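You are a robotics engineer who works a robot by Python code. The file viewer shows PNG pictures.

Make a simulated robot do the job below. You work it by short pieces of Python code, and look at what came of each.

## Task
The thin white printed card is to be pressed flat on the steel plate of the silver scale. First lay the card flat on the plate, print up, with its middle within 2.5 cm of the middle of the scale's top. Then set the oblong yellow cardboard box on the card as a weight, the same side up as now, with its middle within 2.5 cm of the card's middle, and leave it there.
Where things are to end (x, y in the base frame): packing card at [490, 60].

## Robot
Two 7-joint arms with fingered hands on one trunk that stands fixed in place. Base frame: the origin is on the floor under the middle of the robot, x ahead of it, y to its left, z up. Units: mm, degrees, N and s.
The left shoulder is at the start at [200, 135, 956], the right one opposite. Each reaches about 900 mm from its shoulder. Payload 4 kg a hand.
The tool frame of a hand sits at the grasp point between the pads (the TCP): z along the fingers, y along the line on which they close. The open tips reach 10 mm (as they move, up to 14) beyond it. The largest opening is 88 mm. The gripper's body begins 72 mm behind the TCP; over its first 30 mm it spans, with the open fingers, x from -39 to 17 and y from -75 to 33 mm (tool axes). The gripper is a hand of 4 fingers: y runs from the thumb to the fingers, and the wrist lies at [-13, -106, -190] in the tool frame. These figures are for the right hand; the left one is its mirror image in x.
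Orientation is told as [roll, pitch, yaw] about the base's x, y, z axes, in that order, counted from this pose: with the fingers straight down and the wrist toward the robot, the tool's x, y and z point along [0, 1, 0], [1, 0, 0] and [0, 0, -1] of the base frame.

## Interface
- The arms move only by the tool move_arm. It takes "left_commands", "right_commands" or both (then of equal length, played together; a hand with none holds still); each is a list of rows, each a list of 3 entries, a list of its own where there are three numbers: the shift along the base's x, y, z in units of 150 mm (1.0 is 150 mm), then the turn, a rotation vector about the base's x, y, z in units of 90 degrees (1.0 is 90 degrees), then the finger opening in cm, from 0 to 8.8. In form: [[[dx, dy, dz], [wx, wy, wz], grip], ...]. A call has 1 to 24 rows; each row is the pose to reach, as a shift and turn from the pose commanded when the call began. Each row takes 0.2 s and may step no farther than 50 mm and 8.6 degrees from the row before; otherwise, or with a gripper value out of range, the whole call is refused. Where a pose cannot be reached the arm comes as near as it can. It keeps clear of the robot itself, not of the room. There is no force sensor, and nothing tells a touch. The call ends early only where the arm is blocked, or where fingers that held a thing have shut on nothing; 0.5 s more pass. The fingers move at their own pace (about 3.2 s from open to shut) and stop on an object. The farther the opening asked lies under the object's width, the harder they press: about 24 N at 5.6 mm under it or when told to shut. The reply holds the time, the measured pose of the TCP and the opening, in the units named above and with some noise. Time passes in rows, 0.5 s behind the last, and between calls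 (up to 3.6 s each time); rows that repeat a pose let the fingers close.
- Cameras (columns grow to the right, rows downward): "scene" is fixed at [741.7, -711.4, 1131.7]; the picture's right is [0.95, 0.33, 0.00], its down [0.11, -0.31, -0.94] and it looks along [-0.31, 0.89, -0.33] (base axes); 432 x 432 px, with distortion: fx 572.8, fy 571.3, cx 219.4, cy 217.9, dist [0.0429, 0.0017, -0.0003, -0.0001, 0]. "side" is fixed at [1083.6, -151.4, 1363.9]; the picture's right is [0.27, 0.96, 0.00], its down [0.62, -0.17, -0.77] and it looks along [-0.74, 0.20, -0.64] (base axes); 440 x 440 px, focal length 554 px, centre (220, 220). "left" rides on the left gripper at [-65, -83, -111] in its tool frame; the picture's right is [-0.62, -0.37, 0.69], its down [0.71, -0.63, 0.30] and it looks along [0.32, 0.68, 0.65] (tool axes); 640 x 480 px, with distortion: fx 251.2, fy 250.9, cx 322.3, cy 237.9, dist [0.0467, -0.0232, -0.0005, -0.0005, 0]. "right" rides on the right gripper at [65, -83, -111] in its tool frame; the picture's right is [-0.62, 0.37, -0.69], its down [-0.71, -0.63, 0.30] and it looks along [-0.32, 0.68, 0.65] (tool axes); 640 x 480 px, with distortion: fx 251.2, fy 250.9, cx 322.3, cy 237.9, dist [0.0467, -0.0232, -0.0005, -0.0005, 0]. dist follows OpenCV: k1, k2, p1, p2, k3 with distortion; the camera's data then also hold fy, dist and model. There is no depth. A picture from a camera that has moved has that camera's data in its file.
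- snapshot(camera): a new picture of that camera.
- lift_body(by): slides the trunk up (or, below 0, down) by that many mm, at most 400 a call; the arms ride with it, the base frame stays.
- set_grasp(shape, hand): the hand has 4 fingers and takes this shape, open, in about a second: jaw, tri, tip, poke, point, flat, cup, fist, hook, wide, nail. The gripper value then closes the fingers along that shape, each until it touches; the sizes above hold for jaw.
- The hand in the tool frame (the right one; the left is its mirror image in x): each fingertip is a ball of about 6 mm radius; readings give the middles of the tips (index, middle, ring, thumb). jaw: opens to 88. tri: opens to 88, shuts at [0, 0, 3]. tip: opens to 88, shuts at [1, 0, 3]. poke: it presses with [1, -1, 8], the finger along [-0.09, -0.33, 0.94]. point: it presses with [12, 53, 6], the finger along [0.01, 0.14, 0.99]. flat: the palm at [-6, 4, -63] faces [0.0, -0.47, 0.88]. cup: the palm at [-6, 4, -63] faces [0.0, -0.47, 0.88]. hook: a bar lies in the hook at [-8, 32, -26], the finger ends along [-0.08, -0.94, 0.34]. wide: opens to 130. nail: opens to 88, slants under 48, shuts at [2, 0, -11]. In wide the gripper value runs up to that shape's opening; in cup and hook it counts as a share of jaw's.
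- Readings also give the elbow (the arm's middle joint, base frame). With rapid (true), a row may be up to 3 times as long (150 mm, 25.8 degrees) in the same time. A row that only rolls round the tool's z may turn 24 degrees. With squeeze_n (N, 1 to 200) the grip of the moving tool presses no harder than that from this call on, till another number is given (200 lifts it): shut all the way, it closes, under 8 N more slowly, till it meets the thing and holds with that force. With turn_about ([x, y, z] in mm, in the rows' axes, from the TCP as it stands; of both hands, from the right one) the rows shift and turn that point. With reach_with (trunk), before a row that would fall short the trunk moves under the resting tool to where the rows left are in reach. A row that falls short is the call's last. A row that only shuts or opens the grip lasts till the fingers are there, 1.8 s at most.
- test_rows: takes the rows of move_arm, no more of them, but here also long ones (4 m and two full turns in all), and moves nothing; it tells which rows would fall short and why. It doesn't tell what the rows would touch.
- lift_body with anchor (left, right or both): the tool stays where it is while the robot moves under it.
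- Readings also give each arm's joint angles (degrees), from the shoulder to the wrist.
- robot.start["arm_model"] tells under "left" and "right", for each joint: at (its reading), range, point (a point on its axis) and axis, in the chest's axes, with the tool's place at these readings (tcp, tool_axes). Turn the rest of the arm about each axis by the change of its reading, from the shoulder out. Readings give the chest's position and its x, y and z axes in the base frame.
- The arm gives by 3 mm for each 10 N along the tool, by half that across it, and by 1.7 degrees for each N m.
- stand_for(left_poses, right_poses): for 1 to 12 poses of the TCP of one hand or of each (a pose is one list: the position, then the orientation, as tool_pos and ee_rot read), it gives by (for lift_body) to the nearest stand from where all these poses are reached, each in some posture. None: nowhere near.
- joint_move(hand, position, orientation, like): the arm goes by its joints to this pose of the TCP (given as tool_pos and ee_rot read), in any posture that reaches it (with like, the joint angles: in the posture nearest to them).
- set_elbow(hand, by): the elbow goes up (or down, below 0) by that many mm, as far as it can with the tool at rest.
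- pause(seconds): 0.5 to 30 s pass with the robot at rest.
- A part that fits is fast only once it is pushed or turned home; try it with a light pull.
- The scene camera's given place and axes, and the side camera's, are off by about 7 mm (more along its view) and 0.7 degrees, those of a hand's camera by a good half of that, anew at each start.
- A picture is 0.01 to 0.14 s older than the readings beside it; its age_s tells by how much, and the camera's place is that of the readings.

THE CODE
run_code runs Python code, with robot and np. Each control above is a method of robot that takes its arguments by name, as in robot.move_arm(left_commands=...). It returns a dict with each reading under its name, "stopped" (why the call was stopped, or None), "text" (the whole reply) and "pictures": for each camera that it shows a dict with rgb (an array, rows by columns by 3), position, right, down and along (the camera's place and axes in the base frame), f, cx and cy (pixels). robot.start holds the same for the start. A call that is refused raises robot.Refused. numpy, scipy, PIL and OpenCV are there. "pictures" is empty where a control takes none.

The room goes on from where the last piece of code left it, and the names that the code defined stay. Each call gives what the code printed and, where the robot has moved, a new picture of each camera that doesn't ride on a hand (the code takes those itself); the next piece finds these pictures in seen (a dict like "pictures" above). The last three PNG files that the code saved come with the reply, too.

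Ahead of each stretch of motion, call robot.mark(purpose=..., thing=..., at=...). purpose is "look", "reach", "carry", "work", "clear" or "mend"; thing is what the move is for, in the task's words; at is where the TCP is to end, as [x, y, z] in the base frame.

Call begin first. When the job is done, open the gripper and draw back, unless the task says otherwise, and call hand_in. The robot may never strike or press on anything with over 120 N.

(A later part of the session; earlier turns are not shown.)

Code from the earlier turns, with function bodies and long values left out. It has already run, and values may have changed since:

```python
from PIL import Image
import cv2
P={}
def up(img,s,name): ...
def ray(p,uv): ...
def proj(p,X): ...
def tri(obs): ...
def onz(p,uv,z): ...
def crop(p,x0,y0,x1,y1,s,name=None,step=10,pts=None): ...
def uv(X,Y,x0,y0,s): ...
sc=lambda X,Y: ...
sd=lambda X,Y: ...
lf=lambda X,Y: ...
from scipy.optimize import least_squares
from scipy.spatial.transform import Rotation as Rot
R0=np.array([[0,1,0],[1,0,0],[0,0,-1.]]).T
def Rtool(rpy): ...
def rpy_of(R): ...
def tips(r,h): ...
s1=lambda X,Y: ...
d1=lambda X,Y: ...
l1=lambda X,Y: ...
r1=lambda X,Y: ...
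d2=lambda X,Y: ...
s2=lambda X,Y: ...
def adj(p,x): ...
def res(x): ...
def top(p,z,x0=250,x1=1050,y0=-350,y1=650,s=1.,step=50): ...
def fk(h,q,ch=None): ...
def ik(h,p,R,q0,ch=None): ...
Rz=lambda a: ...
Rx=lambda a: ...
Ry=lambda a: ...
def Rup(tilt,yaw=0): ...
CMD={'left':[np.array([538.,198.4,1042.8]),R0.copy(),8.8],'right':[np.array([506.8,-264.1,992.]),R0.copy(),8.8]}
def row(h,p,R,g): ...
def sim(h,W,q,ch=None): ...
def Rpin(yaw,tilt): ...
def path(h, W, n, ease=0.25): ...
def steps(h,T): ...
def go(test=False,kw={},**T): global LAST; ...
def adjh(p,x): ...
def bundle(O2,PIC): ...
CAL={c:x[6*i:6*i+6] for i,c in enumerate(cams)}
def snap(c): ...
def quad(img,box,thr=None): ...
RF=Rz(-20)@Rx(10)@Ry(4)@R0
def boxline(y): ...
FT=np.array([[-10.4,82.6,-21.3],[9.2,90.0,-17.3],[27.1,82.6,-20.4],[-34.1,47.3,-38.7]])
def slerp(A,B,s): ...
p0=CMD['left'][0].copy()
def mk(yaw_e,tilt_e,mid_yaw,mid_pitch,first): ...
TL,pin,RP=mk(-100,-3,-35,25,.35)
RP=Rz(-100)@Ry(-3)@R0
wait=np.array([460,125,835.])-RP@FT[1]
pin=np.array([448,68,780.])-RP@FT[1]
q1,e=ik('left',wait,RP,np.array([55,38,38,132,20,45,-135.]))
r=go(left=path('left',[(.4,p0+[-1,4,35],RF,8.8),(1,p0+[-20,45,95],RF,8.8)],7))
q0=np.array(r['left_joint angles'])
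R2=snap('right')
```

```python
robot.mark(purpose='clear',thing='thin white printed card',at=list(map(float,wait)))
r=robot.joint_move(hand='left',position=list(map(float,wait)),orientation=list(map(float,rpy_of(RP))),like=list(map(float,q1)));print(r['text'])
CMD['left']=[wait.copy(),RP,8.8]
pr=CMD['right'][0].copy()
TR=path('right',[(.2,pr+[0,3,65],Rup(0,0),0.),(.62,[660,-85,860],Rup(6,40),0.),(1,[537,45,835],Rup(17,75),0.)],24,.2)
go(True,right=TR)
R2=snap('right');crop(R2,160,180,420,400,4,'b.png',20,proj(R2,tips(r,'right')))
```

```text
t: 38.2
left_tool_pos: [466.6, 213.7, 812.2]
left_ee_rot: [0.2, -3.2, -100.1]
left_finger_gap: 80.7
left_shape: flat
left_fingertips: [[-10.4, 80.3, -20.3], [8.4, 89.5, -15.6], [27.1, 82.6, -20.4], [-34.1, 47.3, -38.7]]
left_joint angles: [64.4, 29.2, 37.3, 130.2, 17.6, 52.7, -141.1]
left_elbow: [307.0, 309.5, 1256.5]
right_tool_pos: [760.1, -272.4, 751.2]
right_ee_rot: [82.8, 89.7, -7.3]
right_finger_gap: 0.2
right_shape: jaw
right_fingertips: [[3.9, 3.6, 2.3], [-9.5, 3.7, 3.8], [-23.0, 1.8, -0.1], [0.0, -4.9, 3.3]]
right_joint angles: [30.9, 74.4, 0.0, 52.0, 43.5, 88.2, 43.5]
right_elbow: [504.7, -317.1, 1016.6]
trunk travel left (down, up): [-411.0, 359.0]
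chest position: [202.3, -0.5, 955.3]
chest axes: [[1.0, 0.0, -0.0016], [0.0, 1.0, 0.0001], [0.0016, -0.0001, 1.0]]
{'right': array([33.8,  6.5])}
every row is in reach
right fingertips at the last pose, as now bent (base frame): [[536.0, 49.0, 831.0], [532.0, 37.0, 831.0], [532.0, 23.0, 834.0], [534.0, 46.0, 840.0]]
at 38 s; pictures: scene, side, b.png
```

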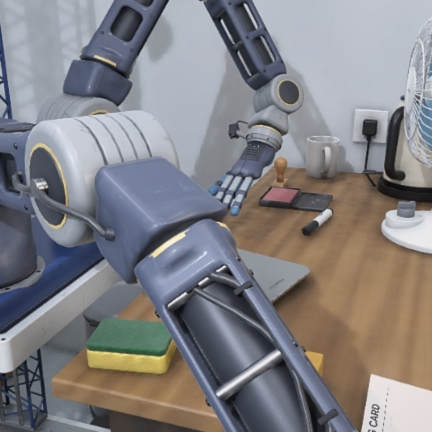

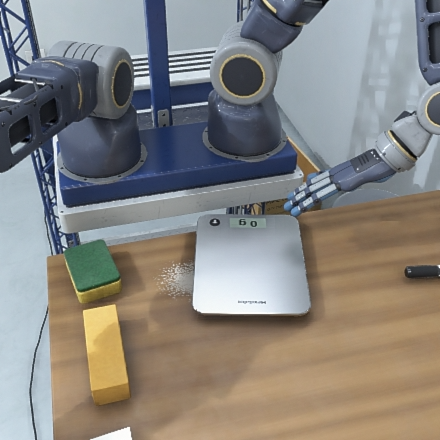

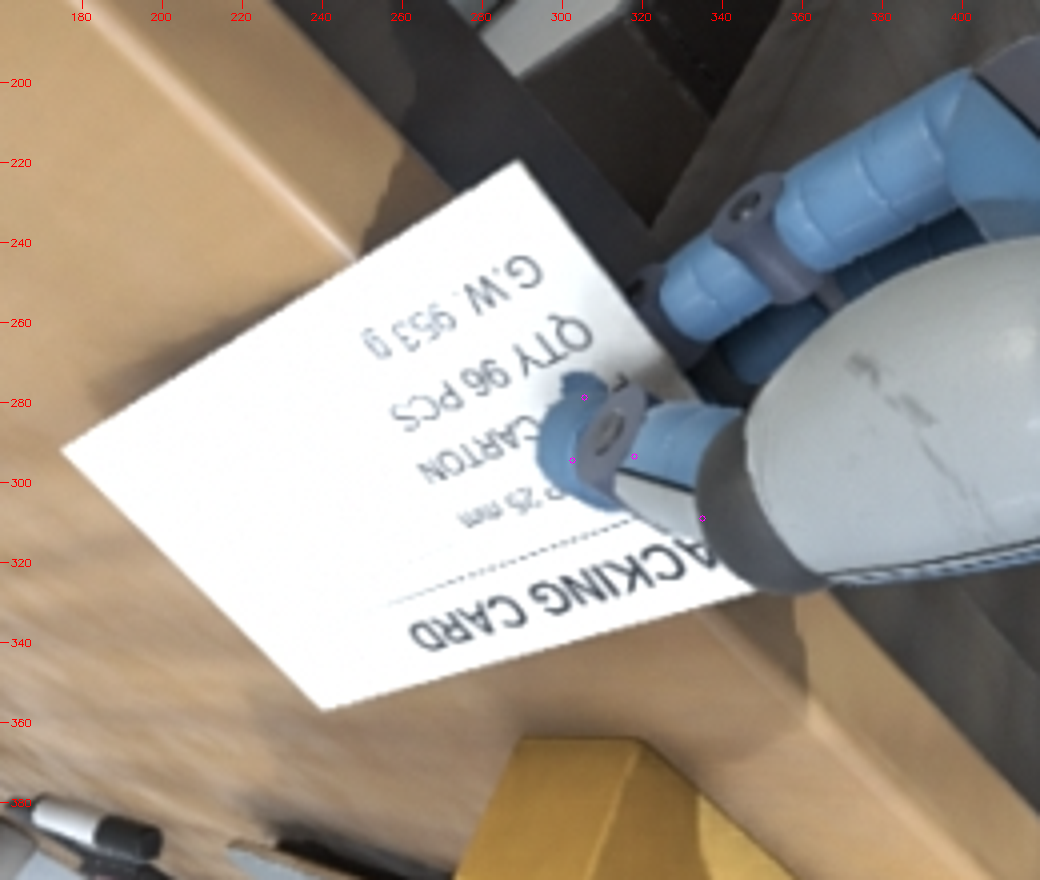

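```python
TR=path('right',[(.2,pr+[0,3,65],Rup(3,0),0.),(.62,[660,-85,855],Rup(14,40),0.),(1,[537,45,828],Rup(25,75),0.)],24,.2)
robot.mark(purpose='carry',thing='thin white printed card',at=[537,45,795])
r=go(right=TR)
L2=snap('left');R2=snap('right');D=snap('side');p=snap('scene')
crop(R2,140,180,420,440,4,'a.png',20,proj(R2,tips(r,'right')))
crop(p,140,150,340,320,5,'b.png',20,proj(p,tips(r,'right')))
crop(L2,160,60,460,330,4,'c.png',20,proj(L2,tips(r,'right')))
```

```text
t: 44.0
left_tool_pos: [466.8, 214.1, 812.3]
left_ee_rot: [0.2, -3.1, -100.1]
left_finger_gap: 80.7
left_shape: flat
left_fingertips: [[-10.4, 80.3, -20.3], [8.4, 89.5, -15.6], [27.1, 82.6, -20.4], [-34.1, 47.3, -38.7]]
left_joint angles: [64.4, 29.2, 37.3, 130.2, 17.6, 52.7, -141.0]
left_elbow: [307.0, 309.5, 1256.5]
right_tool_pos: [536.9, 45.1, 828.8]
right_ee_rot: [-0.6, 65.1, -15.6]
right_finger_gap: 0.2
right_shape: jaw
right_fingertips: [[3.9, 3.6, 2.3], [-9.3, 3.8, 2.8], [-23.8, 2.6, -0.6], [0.0, -4.9, 3.3]]
right_joint angles: [-9.9, 36.1, 8.8, 104.1, 10.7, 64.4, 26.6]
right_elbow: [436.4, -87.9, 1225.5]
right joints allow a turn about the tool's z of: [80.0, -180.0]
trunk travel left (down, up): [-411.0, 359.0]
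chest position: [201.3, 0.4, 956.2]
chest axes: [[1.0, 0.0, -0.0015], [0.0, 1.0, -0.0003], [0.0015, 0.0003, 1.0]]
cmd right [537.  45. 828.] [  0.  65. -15.] tips [[537.4, 49.0, 824.5], [533.6, 36.3, 824.2], [532.3, 21.7, 826.8], [532.0, 46.4, 831.9]]
at 44 s; pictures: scene, side, a.png, b.png, c.png
```

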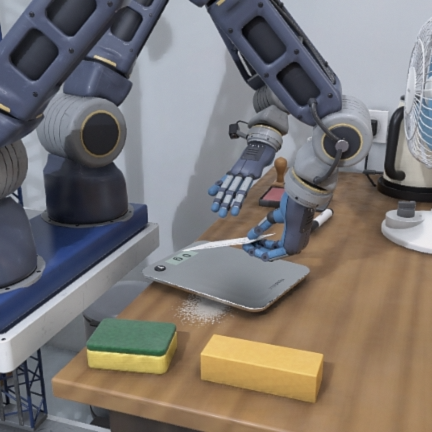

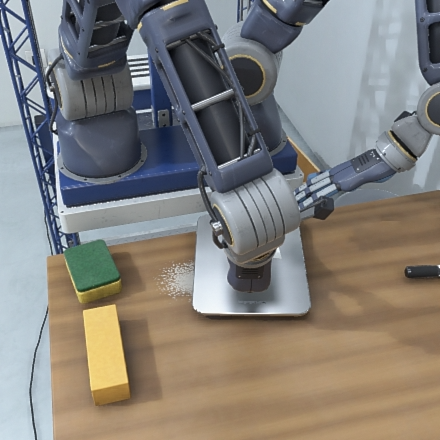

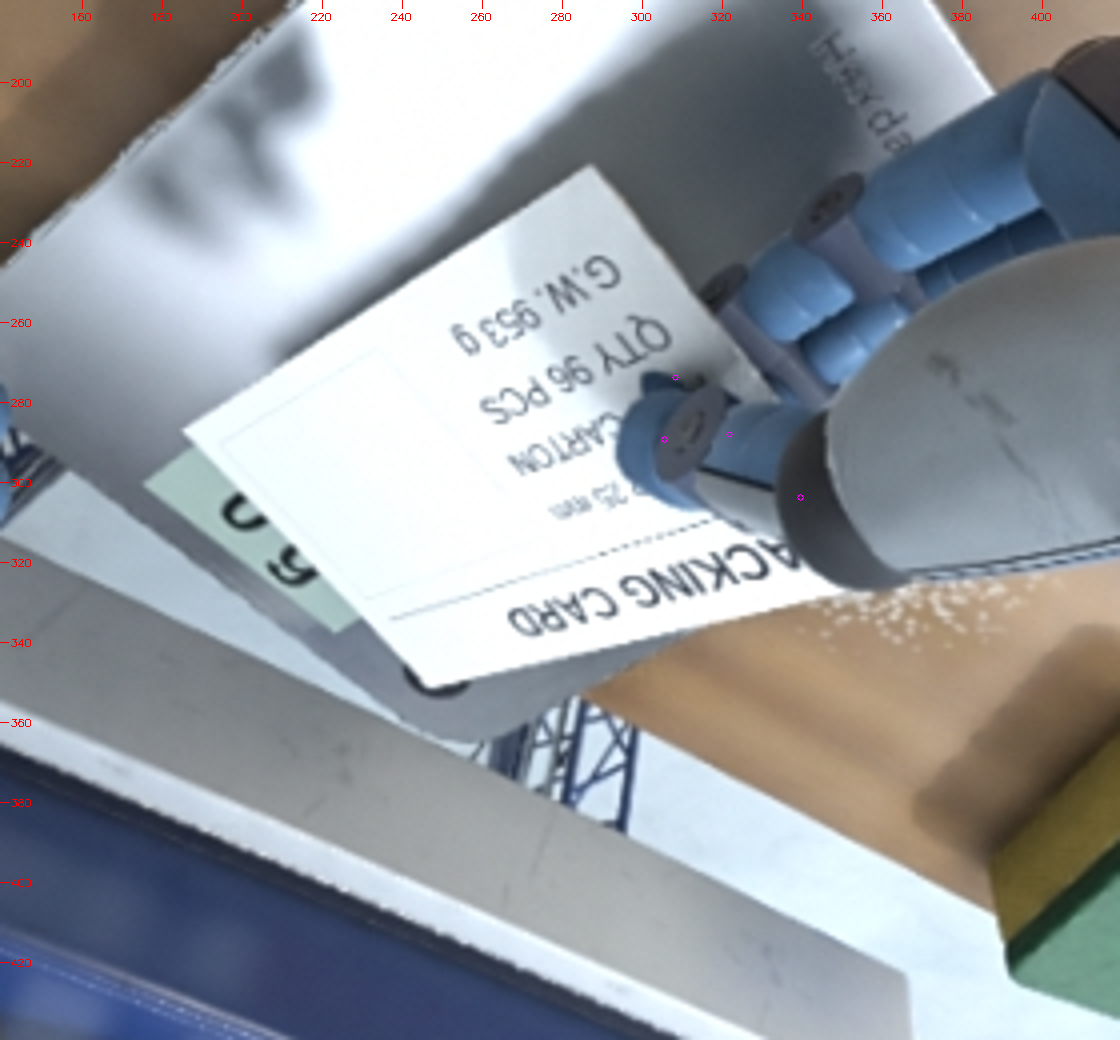

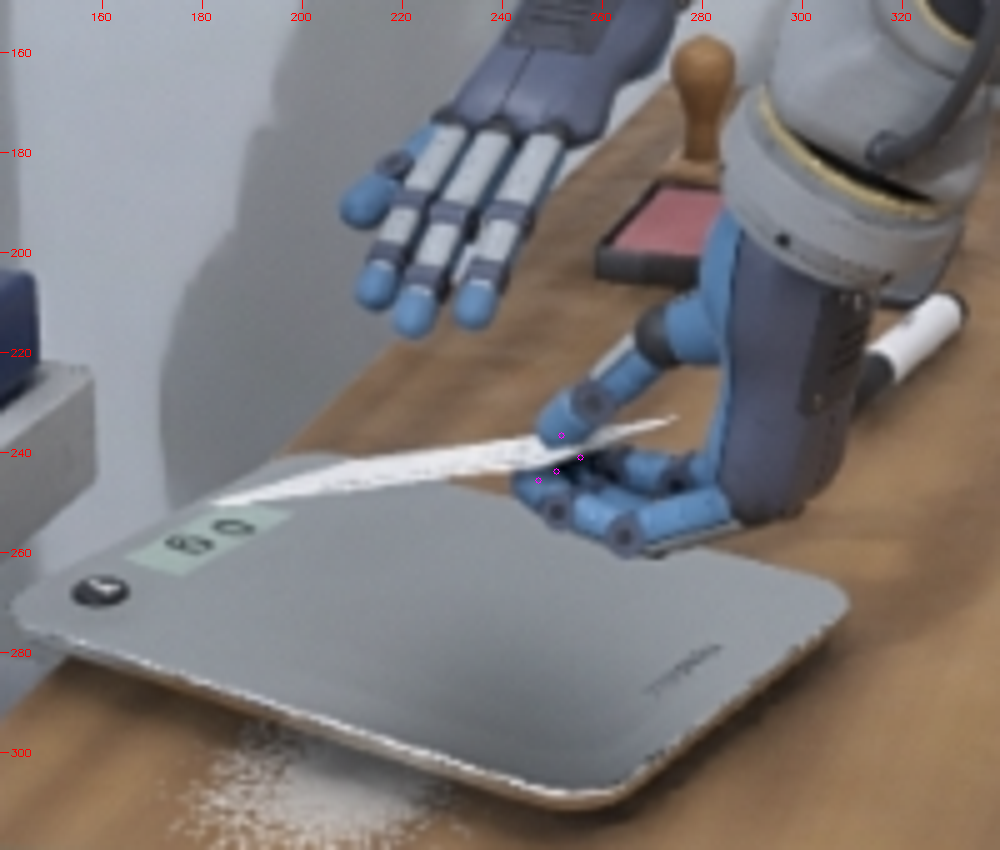

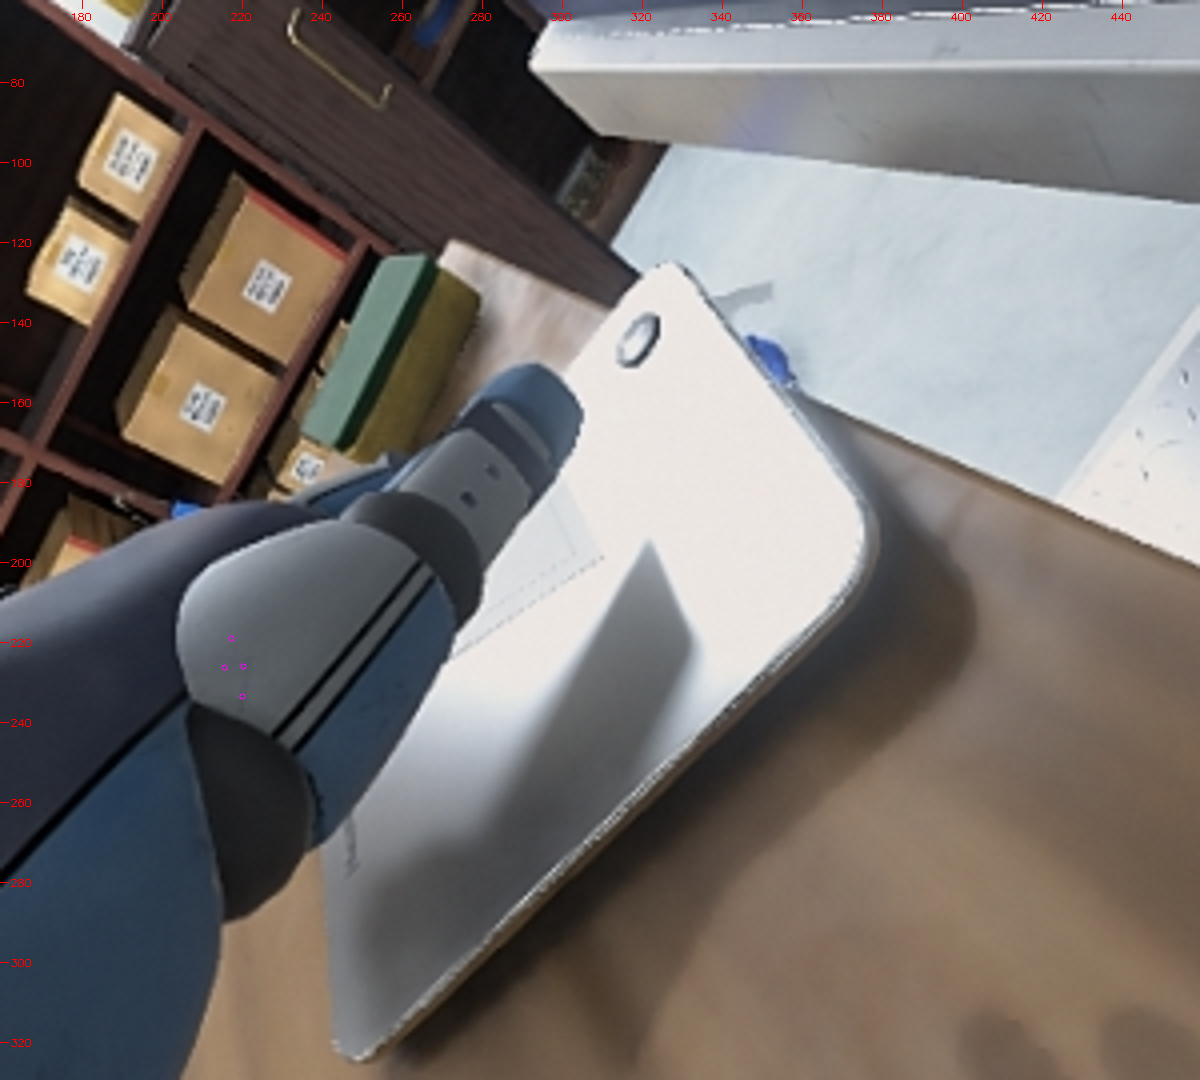

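```python
CL=np.array([[-63.5,38.1,0],[-63.5,-38.1,0],[63.5,-38.1,0],[63.5,38.1,0]])
def fitcard(obs,x0):
    def cs(x): return x[:3]+CL@Rot.from_euler('xyz',x[3:],degrees=True).as_matrix().T
    o=least_squares(lambda x:np.concatenate([proj(c,cs(x)[i])[0]-u for c,i,u in obs]),x0)
    print(o.x,o.fun);print(cs(o.x));return o.x,cs(o.x)
cx,cc=fitcard([(R2,0,uv(183,430,140,180,4)),(R2,1,uv(427,688,140,180,4)),(R2,3,uv(591,164,140,180,4)),(p,1,uv(212,503,140,150,5)),(p,3,uv(680,416,140,150,5)),(L2,0,uv(604,557,160,60,4))],[490,56,812,0,-20,-15])
print('btn',tri([(p,uv(100,591,140,150,5)),(L2,uv(638,340,160,60,4)),(D,uv(175,110,180,200,5))]))
# lowest knuckle (middle finger's PIP) on its own plane
o_,v_=ray(p,uv(655,559,140,150,5));Rr=Rtool(r['right_ee_rot']);t_=np.array(r['right_tool_pos']);n_=Rr[:,0]
print('pip',o_+v_*((t_-12*n_-o_)@n_)/(v_@n_))
o_,v_=ray(p,uv(625,555,140,150,5));print('pip ring',o_+v_*((t_-31*n_-o_)@n_)/(v_@n_))
S0={c:adj(P[c],CAL[c]) for c in ['scene','side']}
ims=[]
for c in S0:
    a=top(S0[c],768.5,350,650,-70,200,2,25)
    q=np.array([489.5,57.5])+np.array([[110,83],[110,-83],[-110,-83],[-110,83]])@Rz(-15)[:2,:2].T
    cv2.polylines(a,[np.int32(np.c_[(200-q[:,1])*2,(650-q[:,0])*2])],True,(0,255,0));ims.append(a)
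Image.fromarray(np.hstack(ims)).save('a.png')
```

```text
[491.2  57.3 813.8  -9.  -19.3 -14.6] [-0.1 -1.3 -0.   0.3 -0.3 -0.  -1.4  0.7  0.2  0.4 -1.3 -0.7]
[[444.6 108.3 787.2]
 [421.8  36.5 798.4]
 [537.8   6.3 840.4]
 [560.6  78.2 829.2]]
btn (array([389.7,  28.2, 768.5]), [0.6, 1.5, 0.9])
pip [566.6  24.6 805.9]
pip ring [562.4   6.1 814.2]
at 44 s; pictures: a.png
```

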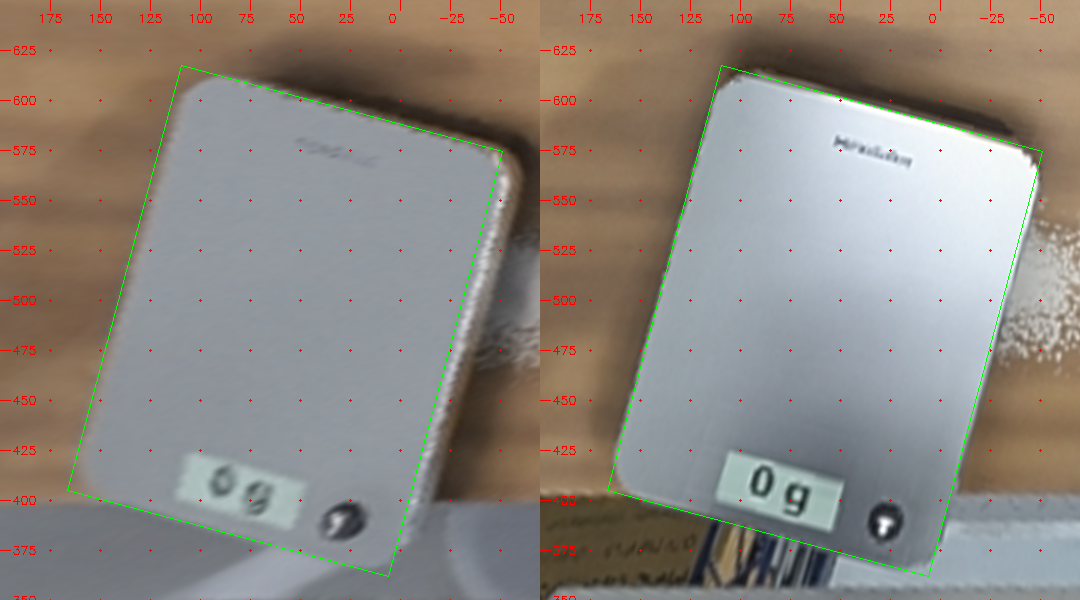

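```python
ax=Rz(-15)@np.array([1,0,0.])
def Rax(a,d): return Rot.from_rotvec(np.array(a)/np.linalg.norm(a)*np.radians(d)).as_matrix()
RPL=Rax(cc[3]-cc[0],7)@Rup(25,75)
FT=np.array(r['left_fingertips'])
RP2=Rz(-15)@Ry(-8)@Rz(15)@RP
print((FT-FT[1])@RP2.T)
tp=np.array([534,46,801.])
print('pred',tp+(cc-t_)@(RPL@Rr.T).T)
tipg=np.array([443,75,792.])
TR=path('right',[(1,tp,RPL,0.)],10)
TL=path('left',[(.5,np.array([449,92,820.])-RP2@FT[1],RP2,8.8),(1,tipg-RP2@FT[1],RP2,8.8)],10)
go(True,left=TL,right=TR)
assert ((FT-FT[1])@RP2.T)[2,2]>5
robot.mark(purpose='carry',thing='thin white printed card',at=list(map(float,tp)))
r=go(left=TL,right=TR)
L2=snap('left');R2=snap('right');D=snap('side');p=snap('scene')
crop(R2,140,180,420,440,4,'a.png',20,proj(R2,tips(r,'left')))
crop(p,140,190,320,320,6,'b.png',20,proj(p,tips(r,'left')))
crop(L2,160,60,460,330,4,'c.png',20,proj(L2,tips(r,'left')))
```

```text
[[-17.3  12.7   1.5]
 [  0.    0.    0. ]
 [ 18.9   4.    6.9]
 [-36.7  50.7  14.2]]
pred [[440.3 109.9 763.8]
 [420.4  36.4 765.9]
 [536.3   6.2 808.1]
 [556.2  79.7 806. ]]
{'left': array([10.3,  2.6]), 'right': array([3.5, 0.9])}
every row is in reach
left fingertips at the last pose, as now bent (base frame): [[426.0, 87.0, 793.0], [444.0, 75.0, 792.0], [462.0, 80.0, 798.0], [406.0, 126.0, 807.0]]
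right fingertips at the last pose, as now bent (base frame): [[534.0, 51.0, 798.0], [531.0, 38.0, 796.0], [530.0, 23.0, 798.0], [530.0, 47.0, 806.0]]
t: 47.0
left_tool_pos: [453.5, 163.5, 768.7]
left_ee_rot: [7.9, -3.8, -100.5]
left_finger_gap: 80.7
left_shape: flat
left_fingertips: [[-10.4, 80.3, -20.3], [8.4, 89.5, -15.6], [27.1, 82.6, -20.4], [-34.1, 47.3, -38.7]]
left_joint angles: [66.3, 35.2, 42.4, 141.2, 24.7, 33.9, -151.8]
left_elbow: [314.4, 337.9, 1234.4]
right_tool_pos: [533.3, 46.8, 802.2]
right_ee_rot: [15.5, 64.2, 1.2]
right_finger_gap: 0.2
right_shape: jaw
right_fingertips: [[3.9, 3.6, 2.3], [-9.3, 3.8, 2.8], [-22.6, 2.0, 0.2], [0.0, -4.9, 3.3]]
right_joint angles: [-6.2, 38.6, 11.6, 106.9, 13.6, 57.6, 18.2]
right_elbow: [450.9, -100.9, 1215.7]
left joints allow a turn about the tool's z of: [140.0, -20.0]
right joints allow a turn about the tool's z of: [100.0, -180.0]
trunk travel left (down, up): [-411.0, 359.0]
chest position: [201.3, 0.4, 956.2]
chest axes: [[1.0, 0.0, -0.0015], [0.0, 1.0, -0.0003], [0.0015, 0.0003, 1.0]]
cmd left [453.  162.9 769.7] [   8.    -3.7 -100.5] tips [[426.3, 88.3, 792.7], [443.5, 75.6, 791.2], [462.4, 79.6, 798.1], [406.9, 126.4, 805.4]]
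cmd right [534.  46. 801.] [15.3 64.1  1.1] tips [[533.7, 51.2, 798.4], [530.5, 38.5, 796.5], [529.0, 25.0, 797.7], [528.3, 47.6, 805.2]]
at 47 s; pictures: scene, side, a.png, b.png, c.png
```

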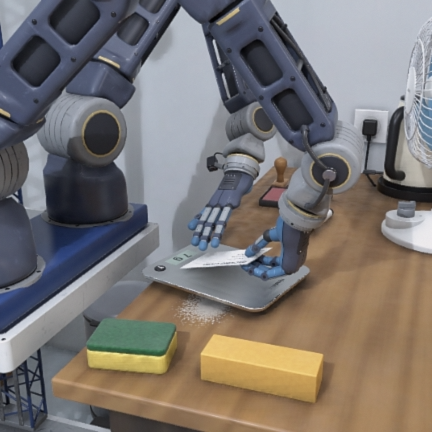

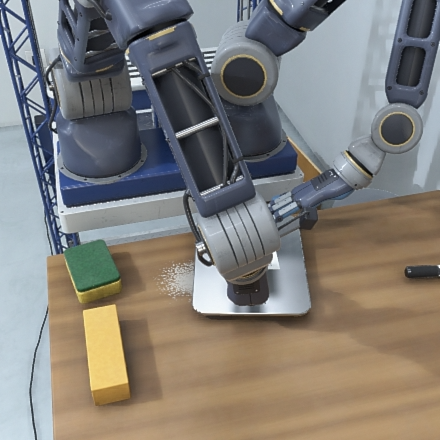

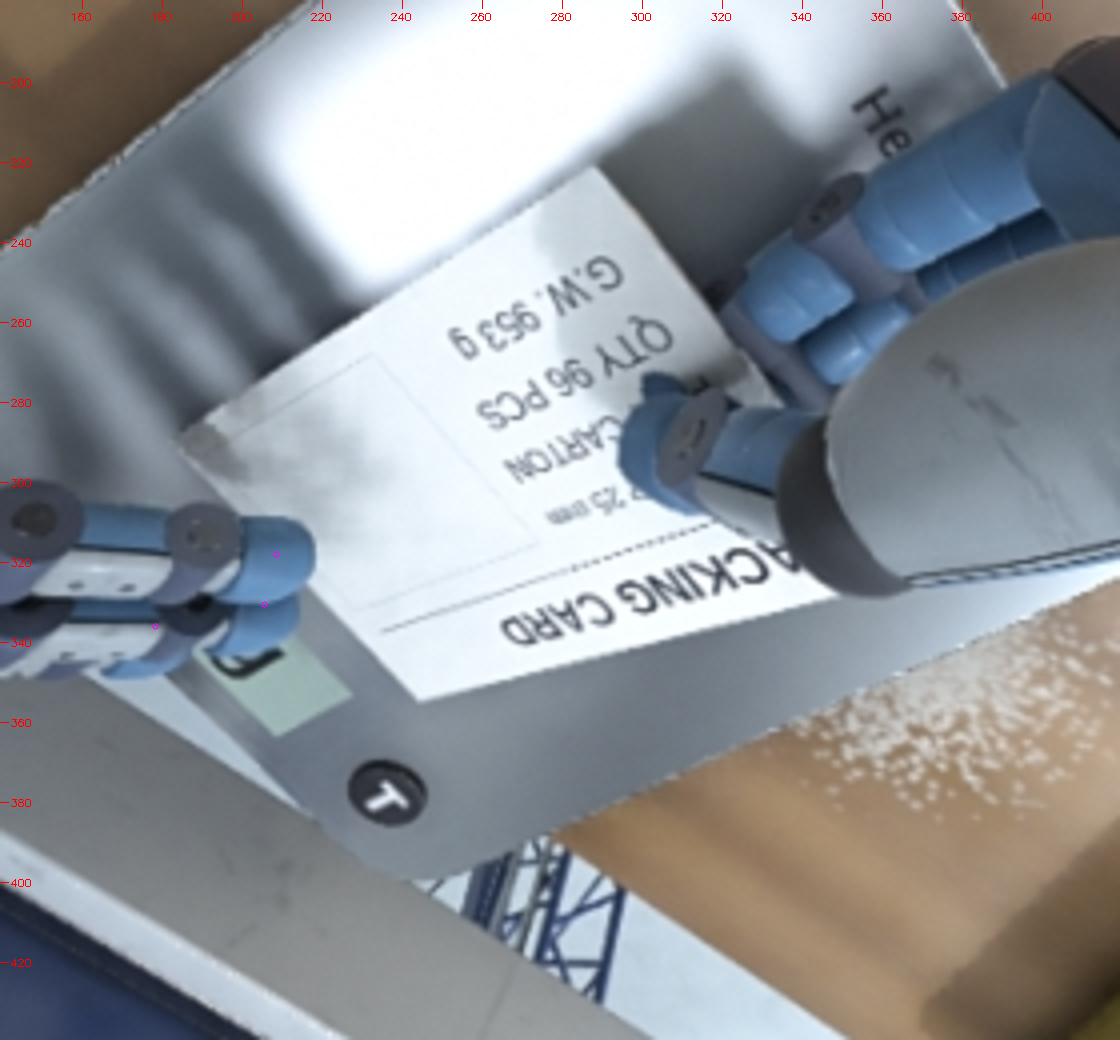

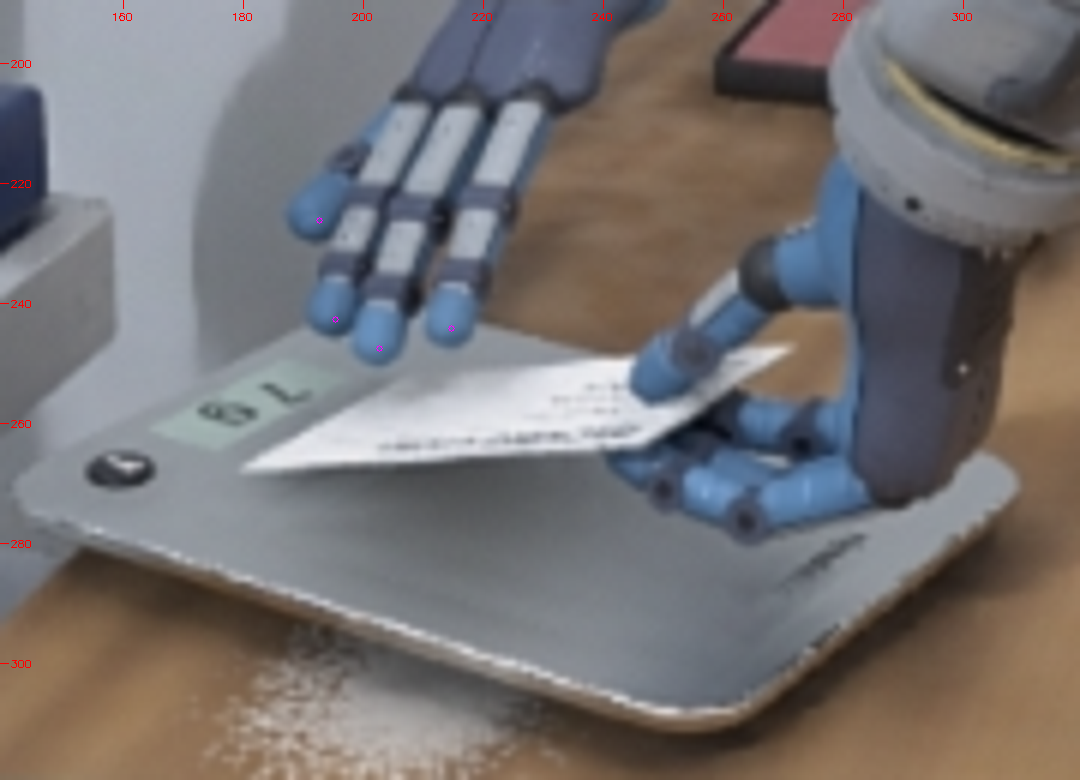

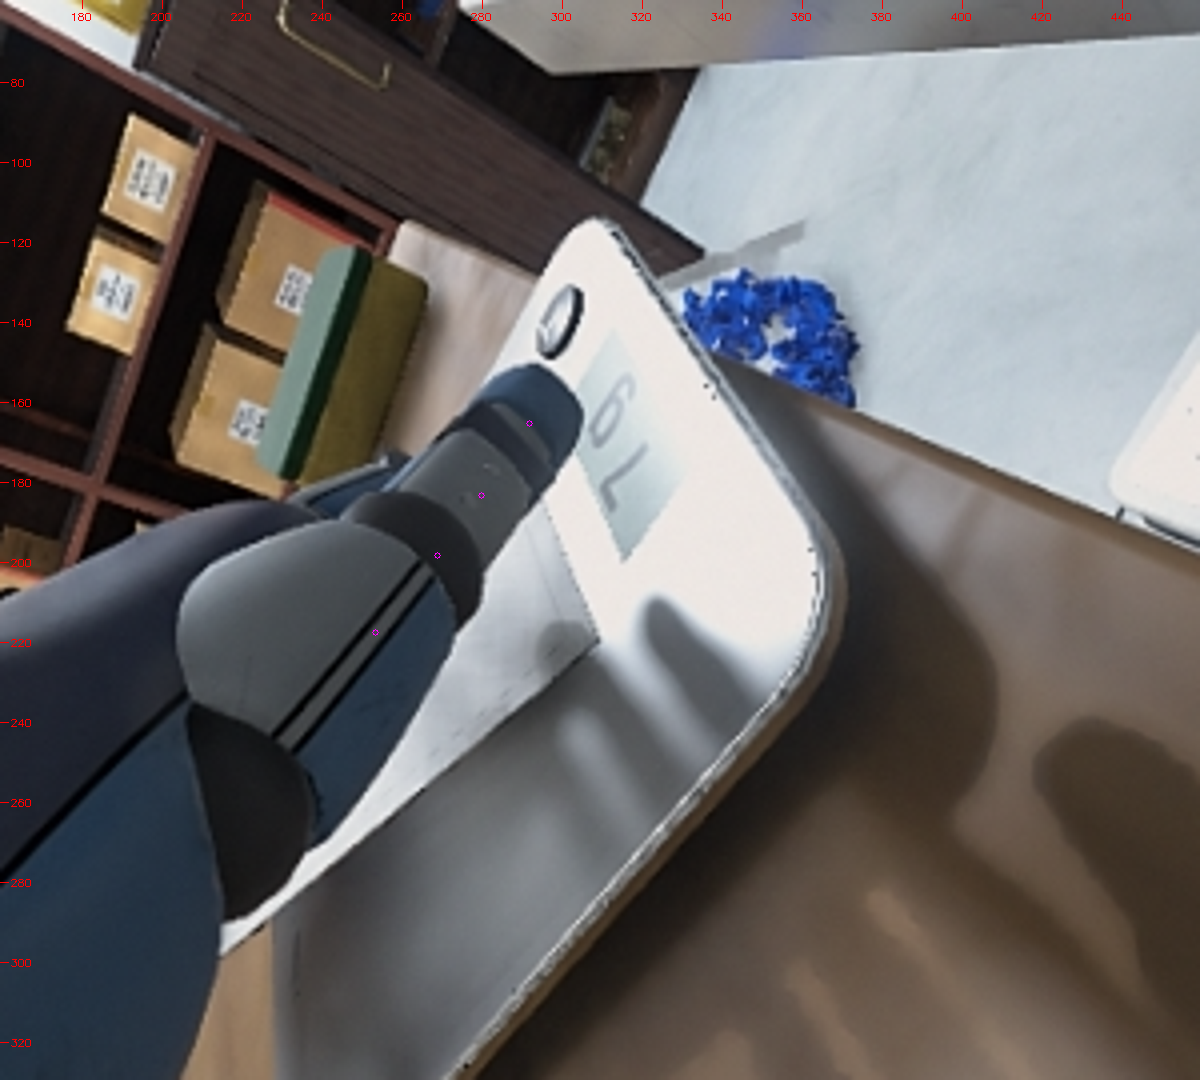

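```python
pl=CMD['left'][0].copy()
TL=path('left',[(1,pl+[0,0,-15],RP2,8.8)],5)
TL+=[(pl+[0,0,-15-2.5*min(1,(i+1)/10)],RP2,8.8) for i in range(15)]
TR=[(tp,RPL,0.)]*5+path('right',[(.35,tp+[0,0,-6],Rup(39,75),1.0),(.55,tp+ax*8+[0,0,-8],Rup(41,75),1.0),(1,tp+ax*40+[0,0,-6],Rup(43,75),1.0)],15,.15)
go(True,left=TL,right=TR)
robot.mark(purpose='clear',thing='thin white printed card',at=list(map(float,TR[-1][0])))
r=go(left=TL,right=TR)
L2=snap('left');R2=snap('right');D=snap('side');p=snap('scene')
crop(R2,100,180,420,470,3,'a.png',20,proj(R2,tips(r,'left')))
crop(p,140,190,320,320,6,'b.png',20,proj(p,tips(r,'left')))
Image.fromarray(np.hstack([top(q,768.5,350,650,-70,200,2,25) for q in [p,R2]])).save('c.png')
```

```text
{'left': array([3.9, 0. ]), 'right': array([6.3, 4.3])}
every row is in reach
left fingertips at the last pose, as now bent (base frame): [[426.0, 87.0, 776.0], [444.0, 75.0, 775.0], [462.0, 80.0, 781.0], [406.0, 126.0, 789.0]]
right fingertips at the last pose, as now bent (base frame): [[574.0, 40.0, 791.0], [571.0, 27.0, 791.0], [568.0, 13.0, 795.0], [568.0, 37.0, 798.0]]
t: 51.5
left_tool_pos: [452.7, 162.4, 752.6]
left_ee_rot: [7.9, -3.9, -100.5]
left_finger_gap: 80.7
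left_shape: flat
left_fingertips: [[-10.4, 80.3, -20.3], [8.4, 87.9, -15.1], [27.1, 82.6, -20.4], [-34.1, 47.3, -38.7]]
left_joint angles: [65.2, 38.7, 40.9, 141.2, 23.7, 30.8, -152.3]
left_elbow: [326.4, 346.1, 1222.7]
right_tool_pos: [574.0, 35.8, 796.4]
right_ee_rot: [-0.2, 47.1, -14.9]
right_finger_gap: 11.6
right_shape: jaw
right_fingertips: [[5.1, 11.9, 3.2], [-9.4, 10.7, 3.1], [-22.5, 11.4, 0.2], [-0.3, -11.3, 1.6]]
right_joint angles: [-15.1, 33.9, 3.9, 108.6, 4.6, 46.0, 30.0]
right_elbow: [424.9, -72.3, 1233.3]
left joints allow a turn about the tool's z of: [140.0, -20.0]
right joints allow a turn about the tool's z of: [110.0, -180.0]
trunk travel left (down, up): [-411.0, 359.0]
chest position: [201.3, 0.4, 956.2]
chest axes: [[1.0, 0.0, -0.0014], [0.0, 1.0, -0.0004], [0.0014, 0.0004, 1.0]]
cmd left [453.  162.9 752.2] [   8.    -3.7 -100.5] tips [[425.5, 87.3, 776.7], [443.1, 76.1, 774.7], [461.6, 78.6, 782.1], [406.1, 125.4, 789.4]]
cmd right [572.6  35.6 795. ] [  0.  47. -15.] tips [[580.9, 39.2, 785.5], [576.4, 25.4, 786.5], [575.6, 12.1, 788.0], [565.4, 37.8, 803.6]]
at 51 s; pictures: scene, side, a.png, b.png, c.png
```

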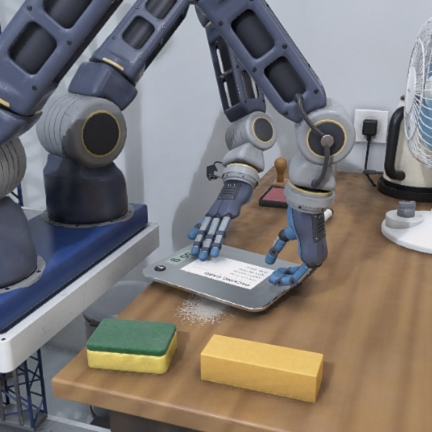

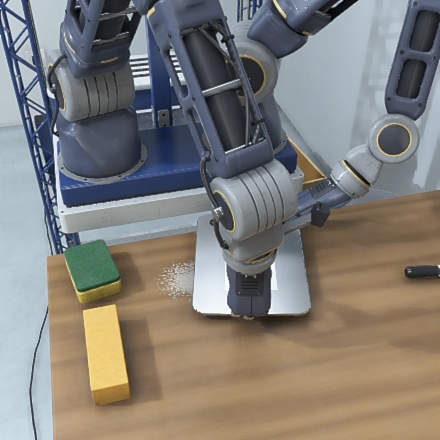

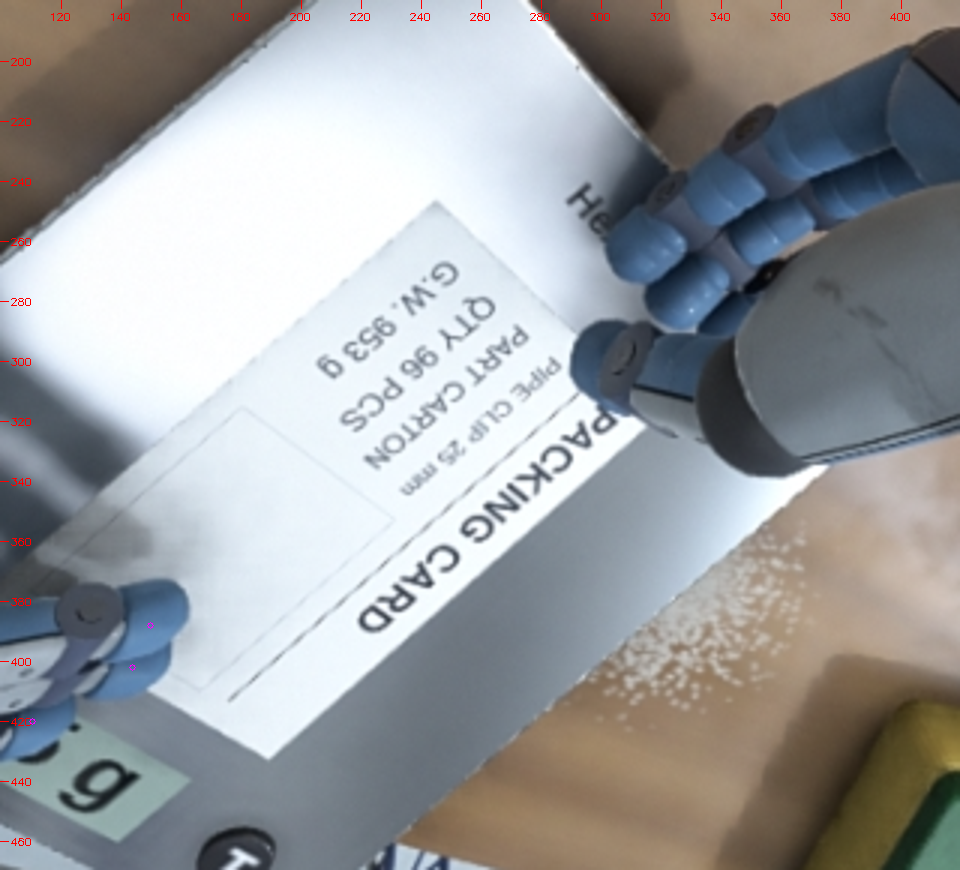

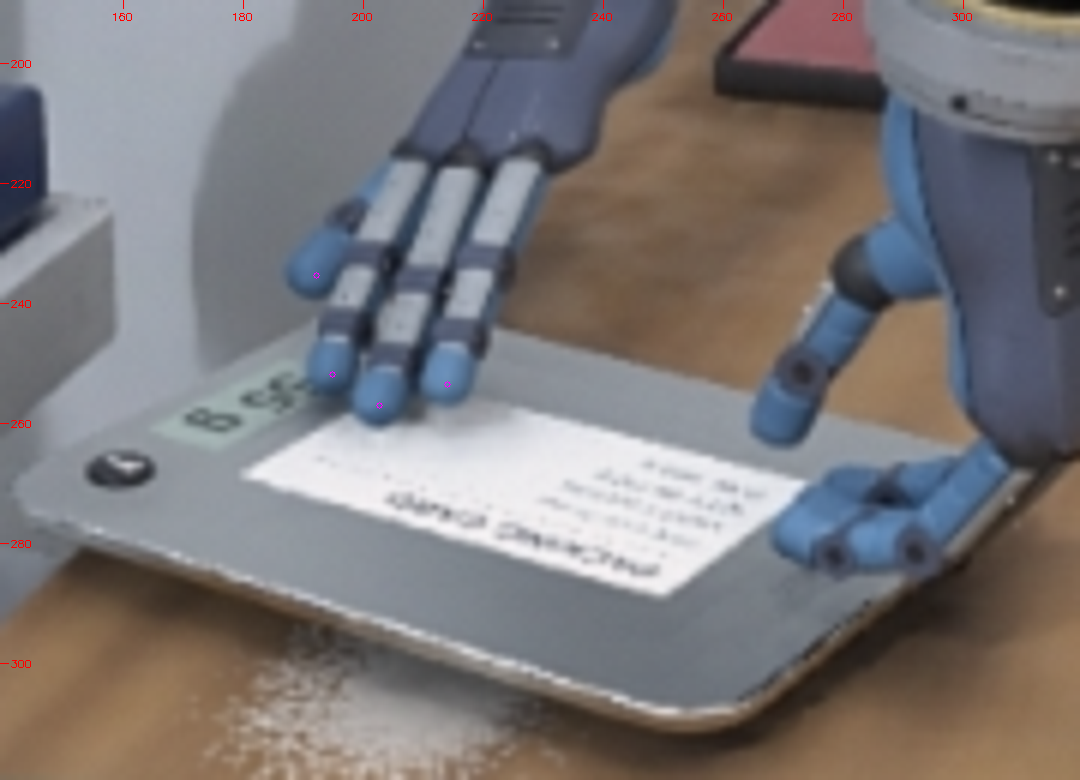

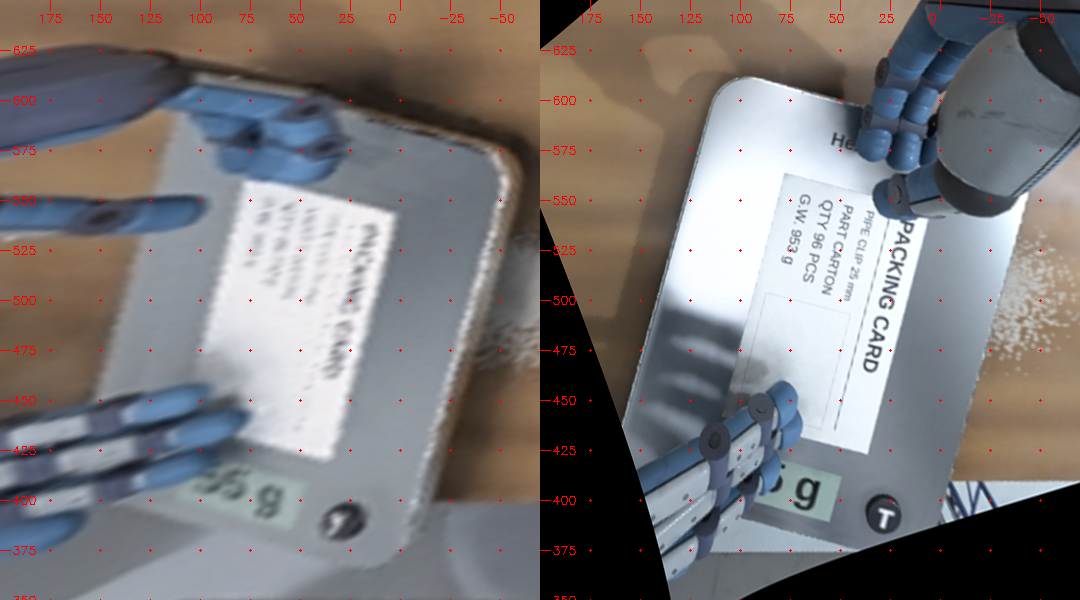

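```python
q0=np.array(r['right_joint angles'])
for yw in [-90,90]:
    W=[([610,-60,860],slerp(CMD['right'][1],Rz(yw)@R0,.5)),([607,-176,830],Rz(yw)@R0),([607,-176,768],Rz(yw)@R0),([607,-176,830],Rz(yw)@R0),([492,57,830],Rz(yw-14.5)@R0),([492,57,786],Rz(yw-14.5)@R0),([495,50,880],Rz(yw-14.5)@R0)]
    sim('right',W,q0)
    print(robot.test_rows(right_commands=[row('right',p_,R,4) for p_,R in W])['text'])
```

```text
right [610. -60. 860.] [-29.1  23.3 -18.6 112.4 -11.4  47.2  71.3] 0.0 elbow [ 358.1  -60.1 1272.6] wrist [ 611.3  -32.2 1076. ]
right [ 607. -176.  830.] [-42.5  32.1 -41.2 120.1 -25.3  41.2 115.3] 0.0 elbow [ 374.5   -7.8 1246.3] wrist [ 594.5  -70.2 1019.9]
right [ 607. -176.  768.] [-40.3  41.  -38.7 121.2 -23.5  32.5 118.7] 0.0 elbow [ 411.5   14.5 1208.6] wrist [594.5 -70.2 957.9]
right [ 607. -176.  830.] [-42.5  32.1 -41.2 120.1 -25.3  41.2 115.3] 0.0 elbow [ 374.5   -7.8 1246.3] wrist [ 594.5  -70.2 1019.9]
right [492.  57. 830.] [-69.4  32.6 -32.1 114.3  -5.8  67.4 145.2] 0.0 elbow [ 295.5   64.6 1242.3] wrist [ 506.4  162.6 1019.8]
right [492.  57. 786.] [-67.9  38.1 -30.3 115.3  -3.7  61.3 145.3] 0.0 elbow [ 309.8   87.6 1219.3] wrist [506.4 162.6 975.8]
right [495.  50. 880.] [-70.3  26.6 -34.  112.7  -8.6  74.3 144.4] 0.0 elbow [ 282.6   35.8 1264.1] wrist [ 509.4  155.6 1069.8]
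every row is in reach
right fingertips at the last pose, as now bent (base frame): [[497.0, 38.0, 878.0], [484.0, 42.0, 878.0], [470.0, 45.0, 881.0], [498.0, 61.0, 879.0]]
right [610. -60. 860.] [ 18.6  25.5  26.1 112.    9.5  39.8 -38.4] 0.0 elbow [ 380.4 -178.7 1266.5] wrist [ 627.3 -117.7 1069.2]
right [ 607. -176.  830.] [  55.9   41.    49.4  110.6    8.1   49.  -108. ] 0.0 elbow [ 365.8 -330.2 1211.6] wrist [ 619.6 -282.  1019.8]
right [ 607. -176.  768.] [  53.1   48.3   45.3  111.6    5.    41.7 -109.9] 0.0 elbow [ 392.6 -348.  1176.1] wrist [ 619.6 -282.   957.8]
right [ 607. -176.  830.] [  55.9   41.    49.4  110.6    8.1   49.  -108. ] 0.0 elbow [ 365.8 -330.2 1211.6] wrist [ 619.6 -282.  1019.8]
right [492.  57. 830.] [ 40.2  30.3  67.2 141.2  33.    4.9 -89.5] 0.0 elbow [ 369.8 -234.2 1259.6] wrist [ 477.7  -48.7 1019.8]
right [492.  57. 786.] [ 34.9  39.8  61.6 142.4  30.2  -4.5 -92.2] 0.0 elbow [ 418.4 -248.2 1221.3] wrist [477.7 -48.7 975.8]
right [495.  50. 880.] [ 51.5  20.5  76.3 138.3  35.2  17.4 -87.6] 0.0 elbow [ 311.1 -217.7 1290.2] wrist [ 480.7  -55.7 1069.8]
every row is in reach
right fingertips at the last pose, as now bent (base frame): [[493.0, 62.0, 878.0], [506.0, 59.0, 878.0], [520.0, 55.0, 881.0], [492.0, 40.0, 879.0]]
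at 51 s; pictures: scene, side
```

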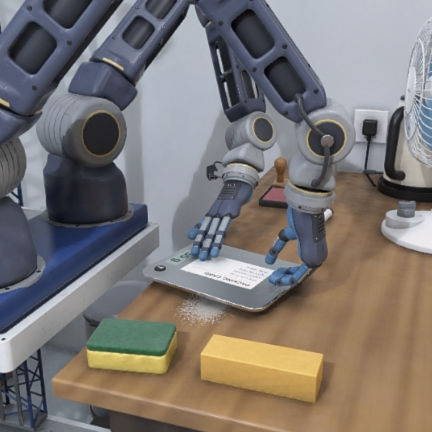

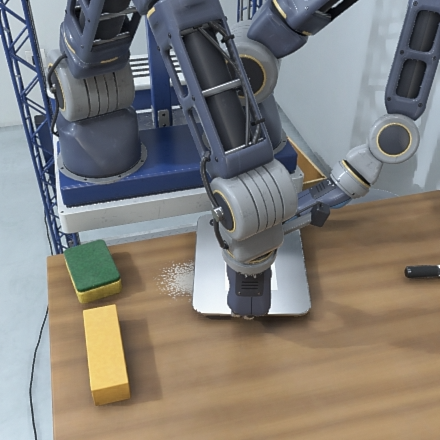

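```python
RB=Rz(90)@R0
pl=CMD['left'][0].copy();pr,Ra,_=CMD['right']
TL=path('left',[(.2,pl+[0,2,30],RP2,8.8),(1,[480,300,880],RP,8.8)],20)
TR=path('right',[(.2,pr+[14,-12,42],slerp(Ra,RB,.12),2.5),(.7,[603,-150,845],slerp(Ra,RB,.72),6.5),(1,[604,-176,812],RB,7.2)],20,.15)
go(True,left=TL,right=TR)
assert steps('right',TR)[1]<8.5
robot.mark(purpose='reach',thing='oblong yellow cardboard box',at=[604,-176,770])
r=go(left=TL,right=TR)
R2=snap('right');D=snap('side');p=snap('scene')
BT=np.array([[542.9,-197.5,783.5],[542.9,-154,783.5],[671.8,-154.2,783.5],[671.8,-197.6,783.5]])
crop(R2,120,120,460,440,3,'a.png',20,proj(R2,BT))
Image.fromarray(np.hstack([top(q,768.5,350,650,-70,200,2,25) for q in [p,D]])).save('c.png')
```

```text
{'left': array([17.3,  0.9]), 'right': array([26.8,  8.8])}
every row is in reach
left fingertips at the last pose, as now bent (base frame): [[456.0, 223.0, 904.0], [474.0, 213.0, 900.0], [493.0, 216.0, 904.0], [439.0, 262.0, 921.0]]
right fingertips at the last pose, as now bent (base frame): [[599.0, -165.0, 810.0], [613.0, -165.0, 810.0], [627.0, -165.0, 813.0], [604.0, -187.0, 811.0]]
Traceback (most recent call last):
  File "code31", line 7, in <module>
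    assert steps('right',TR)[1]<8.5
           ^^^^^^^^^^^^^^^^^^^^^^^^
AssertionError
at 51 s; pictures: scene, side
```

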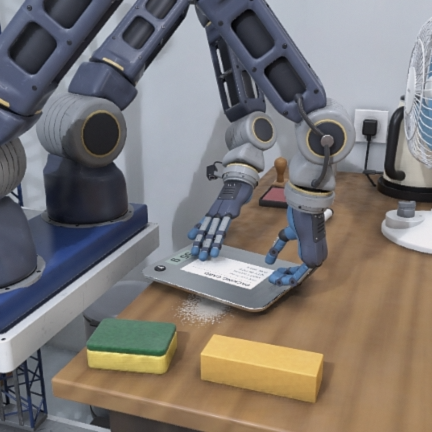

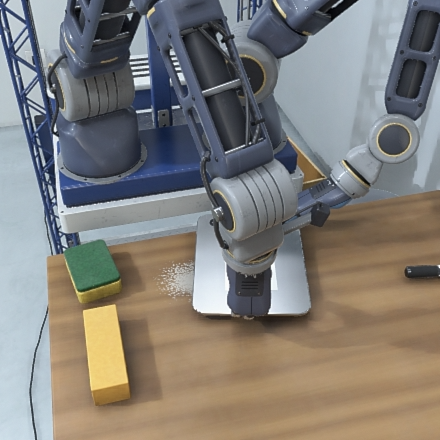

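```python
TL=path('left',[(.2,pl+[0,2,30],RP2,8.8),(1,[480,300,880],RP,8.8)],22)
TR=path('right',[(.2,pr+[14,-12,42],slerp(Ra,RB,.12),2.5),(.7,[603,-150,845],slerp(Ra,RB,.72),6.5),(1,[604,-176,812],RB,7.2)],22,.15)
assert steps('right',TR)[1]<8.5
robot.mark(purpose='reach',thing='oblong yellow cardboard box',at=[604,-176,770])
r=go(left=TL,right=TR)
R2=snap('right');D=snap('side');p=snap('scene')
BT=np.array([[542.9,-197.5,783.5],[542.9,-154,783.5],[671.8,-154.2,783.5],[671.8,-197.6,783.5]])
crop(R2,120,120,460,440,3,'a.png',20,proj(R2,BT))
Image.fromarray(np.hstack([top(q,768.5,350,650,-70,200,2,25) for q in [p,D]])).save('c.png')
```

```text
t: 56.4
left_tool_pos: [479.4, 299.1, 879.8]
left_ee_rot: [0.0, -3.0, -100.0]
left_finger_gap: 80.7
left_shape: flat
left_fingertips: [[-10.4, 80.3, -20.3], [8.4, 89.1, -15.8], [27.1, 82.6, -20.4], [-34.1, 47.3, -38.7]]
left_joint angles: [71.9, 27.0, 37.8, 114.9, 12.5, 72.3, -140.1]
left_elbow: [282.1, 308.9, 1263.9]
right_tool_pos: [604.3, -176.3, 812.7]
right_ee_rot: [0.1, 0.2, 90.0]
right_finger_gap: 71.0
right_shape: jaw
right_fingertips: [[6.3, 41.0, 4.1], [-9.6, 41.9, 2.4], [-23.2, 41.8, 1.7], [0.1, -42.9, 1.2]]
right_joint angles: [53.6, 41.1, 45.4, 111.9, 10.5, 46.9, -111.5]
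right_elbow: [373.4, -325.6, 1209.9]
left joints allow a turn about the tool's z of: [120.0, -110.0]
right joints allow a turn about the tool's z of: [360.0, -140.0]
trunk travel left (down, up): [-411.0, 359.0]
chest position: [201.2, 0.1, 956.2]
chest axes: [[1.0, 0.0, -0.0014], [0.0, 1.0, 0.0], [0.0014, 0.0, 1.0]]
cmd left [480. 300. 880.] [   0.   -3. -100.] tips [[455.4, 223.0, 904.3], [472.4, 210.8, 900.2], [492.0, 214.2, 904.5], [438.0, 260.5, 920.9]]
cmd right [ 604. -176.  812.] [ 0.  0. 90.] tips [[598.0, -135.3, 808.5], [613.9, -134.4, 810.1], [627.5, -134.5, 810.8], [604.2, -219.2, 811.6]]
at 56 s; pictures: scene, side, a.png, c.png
```

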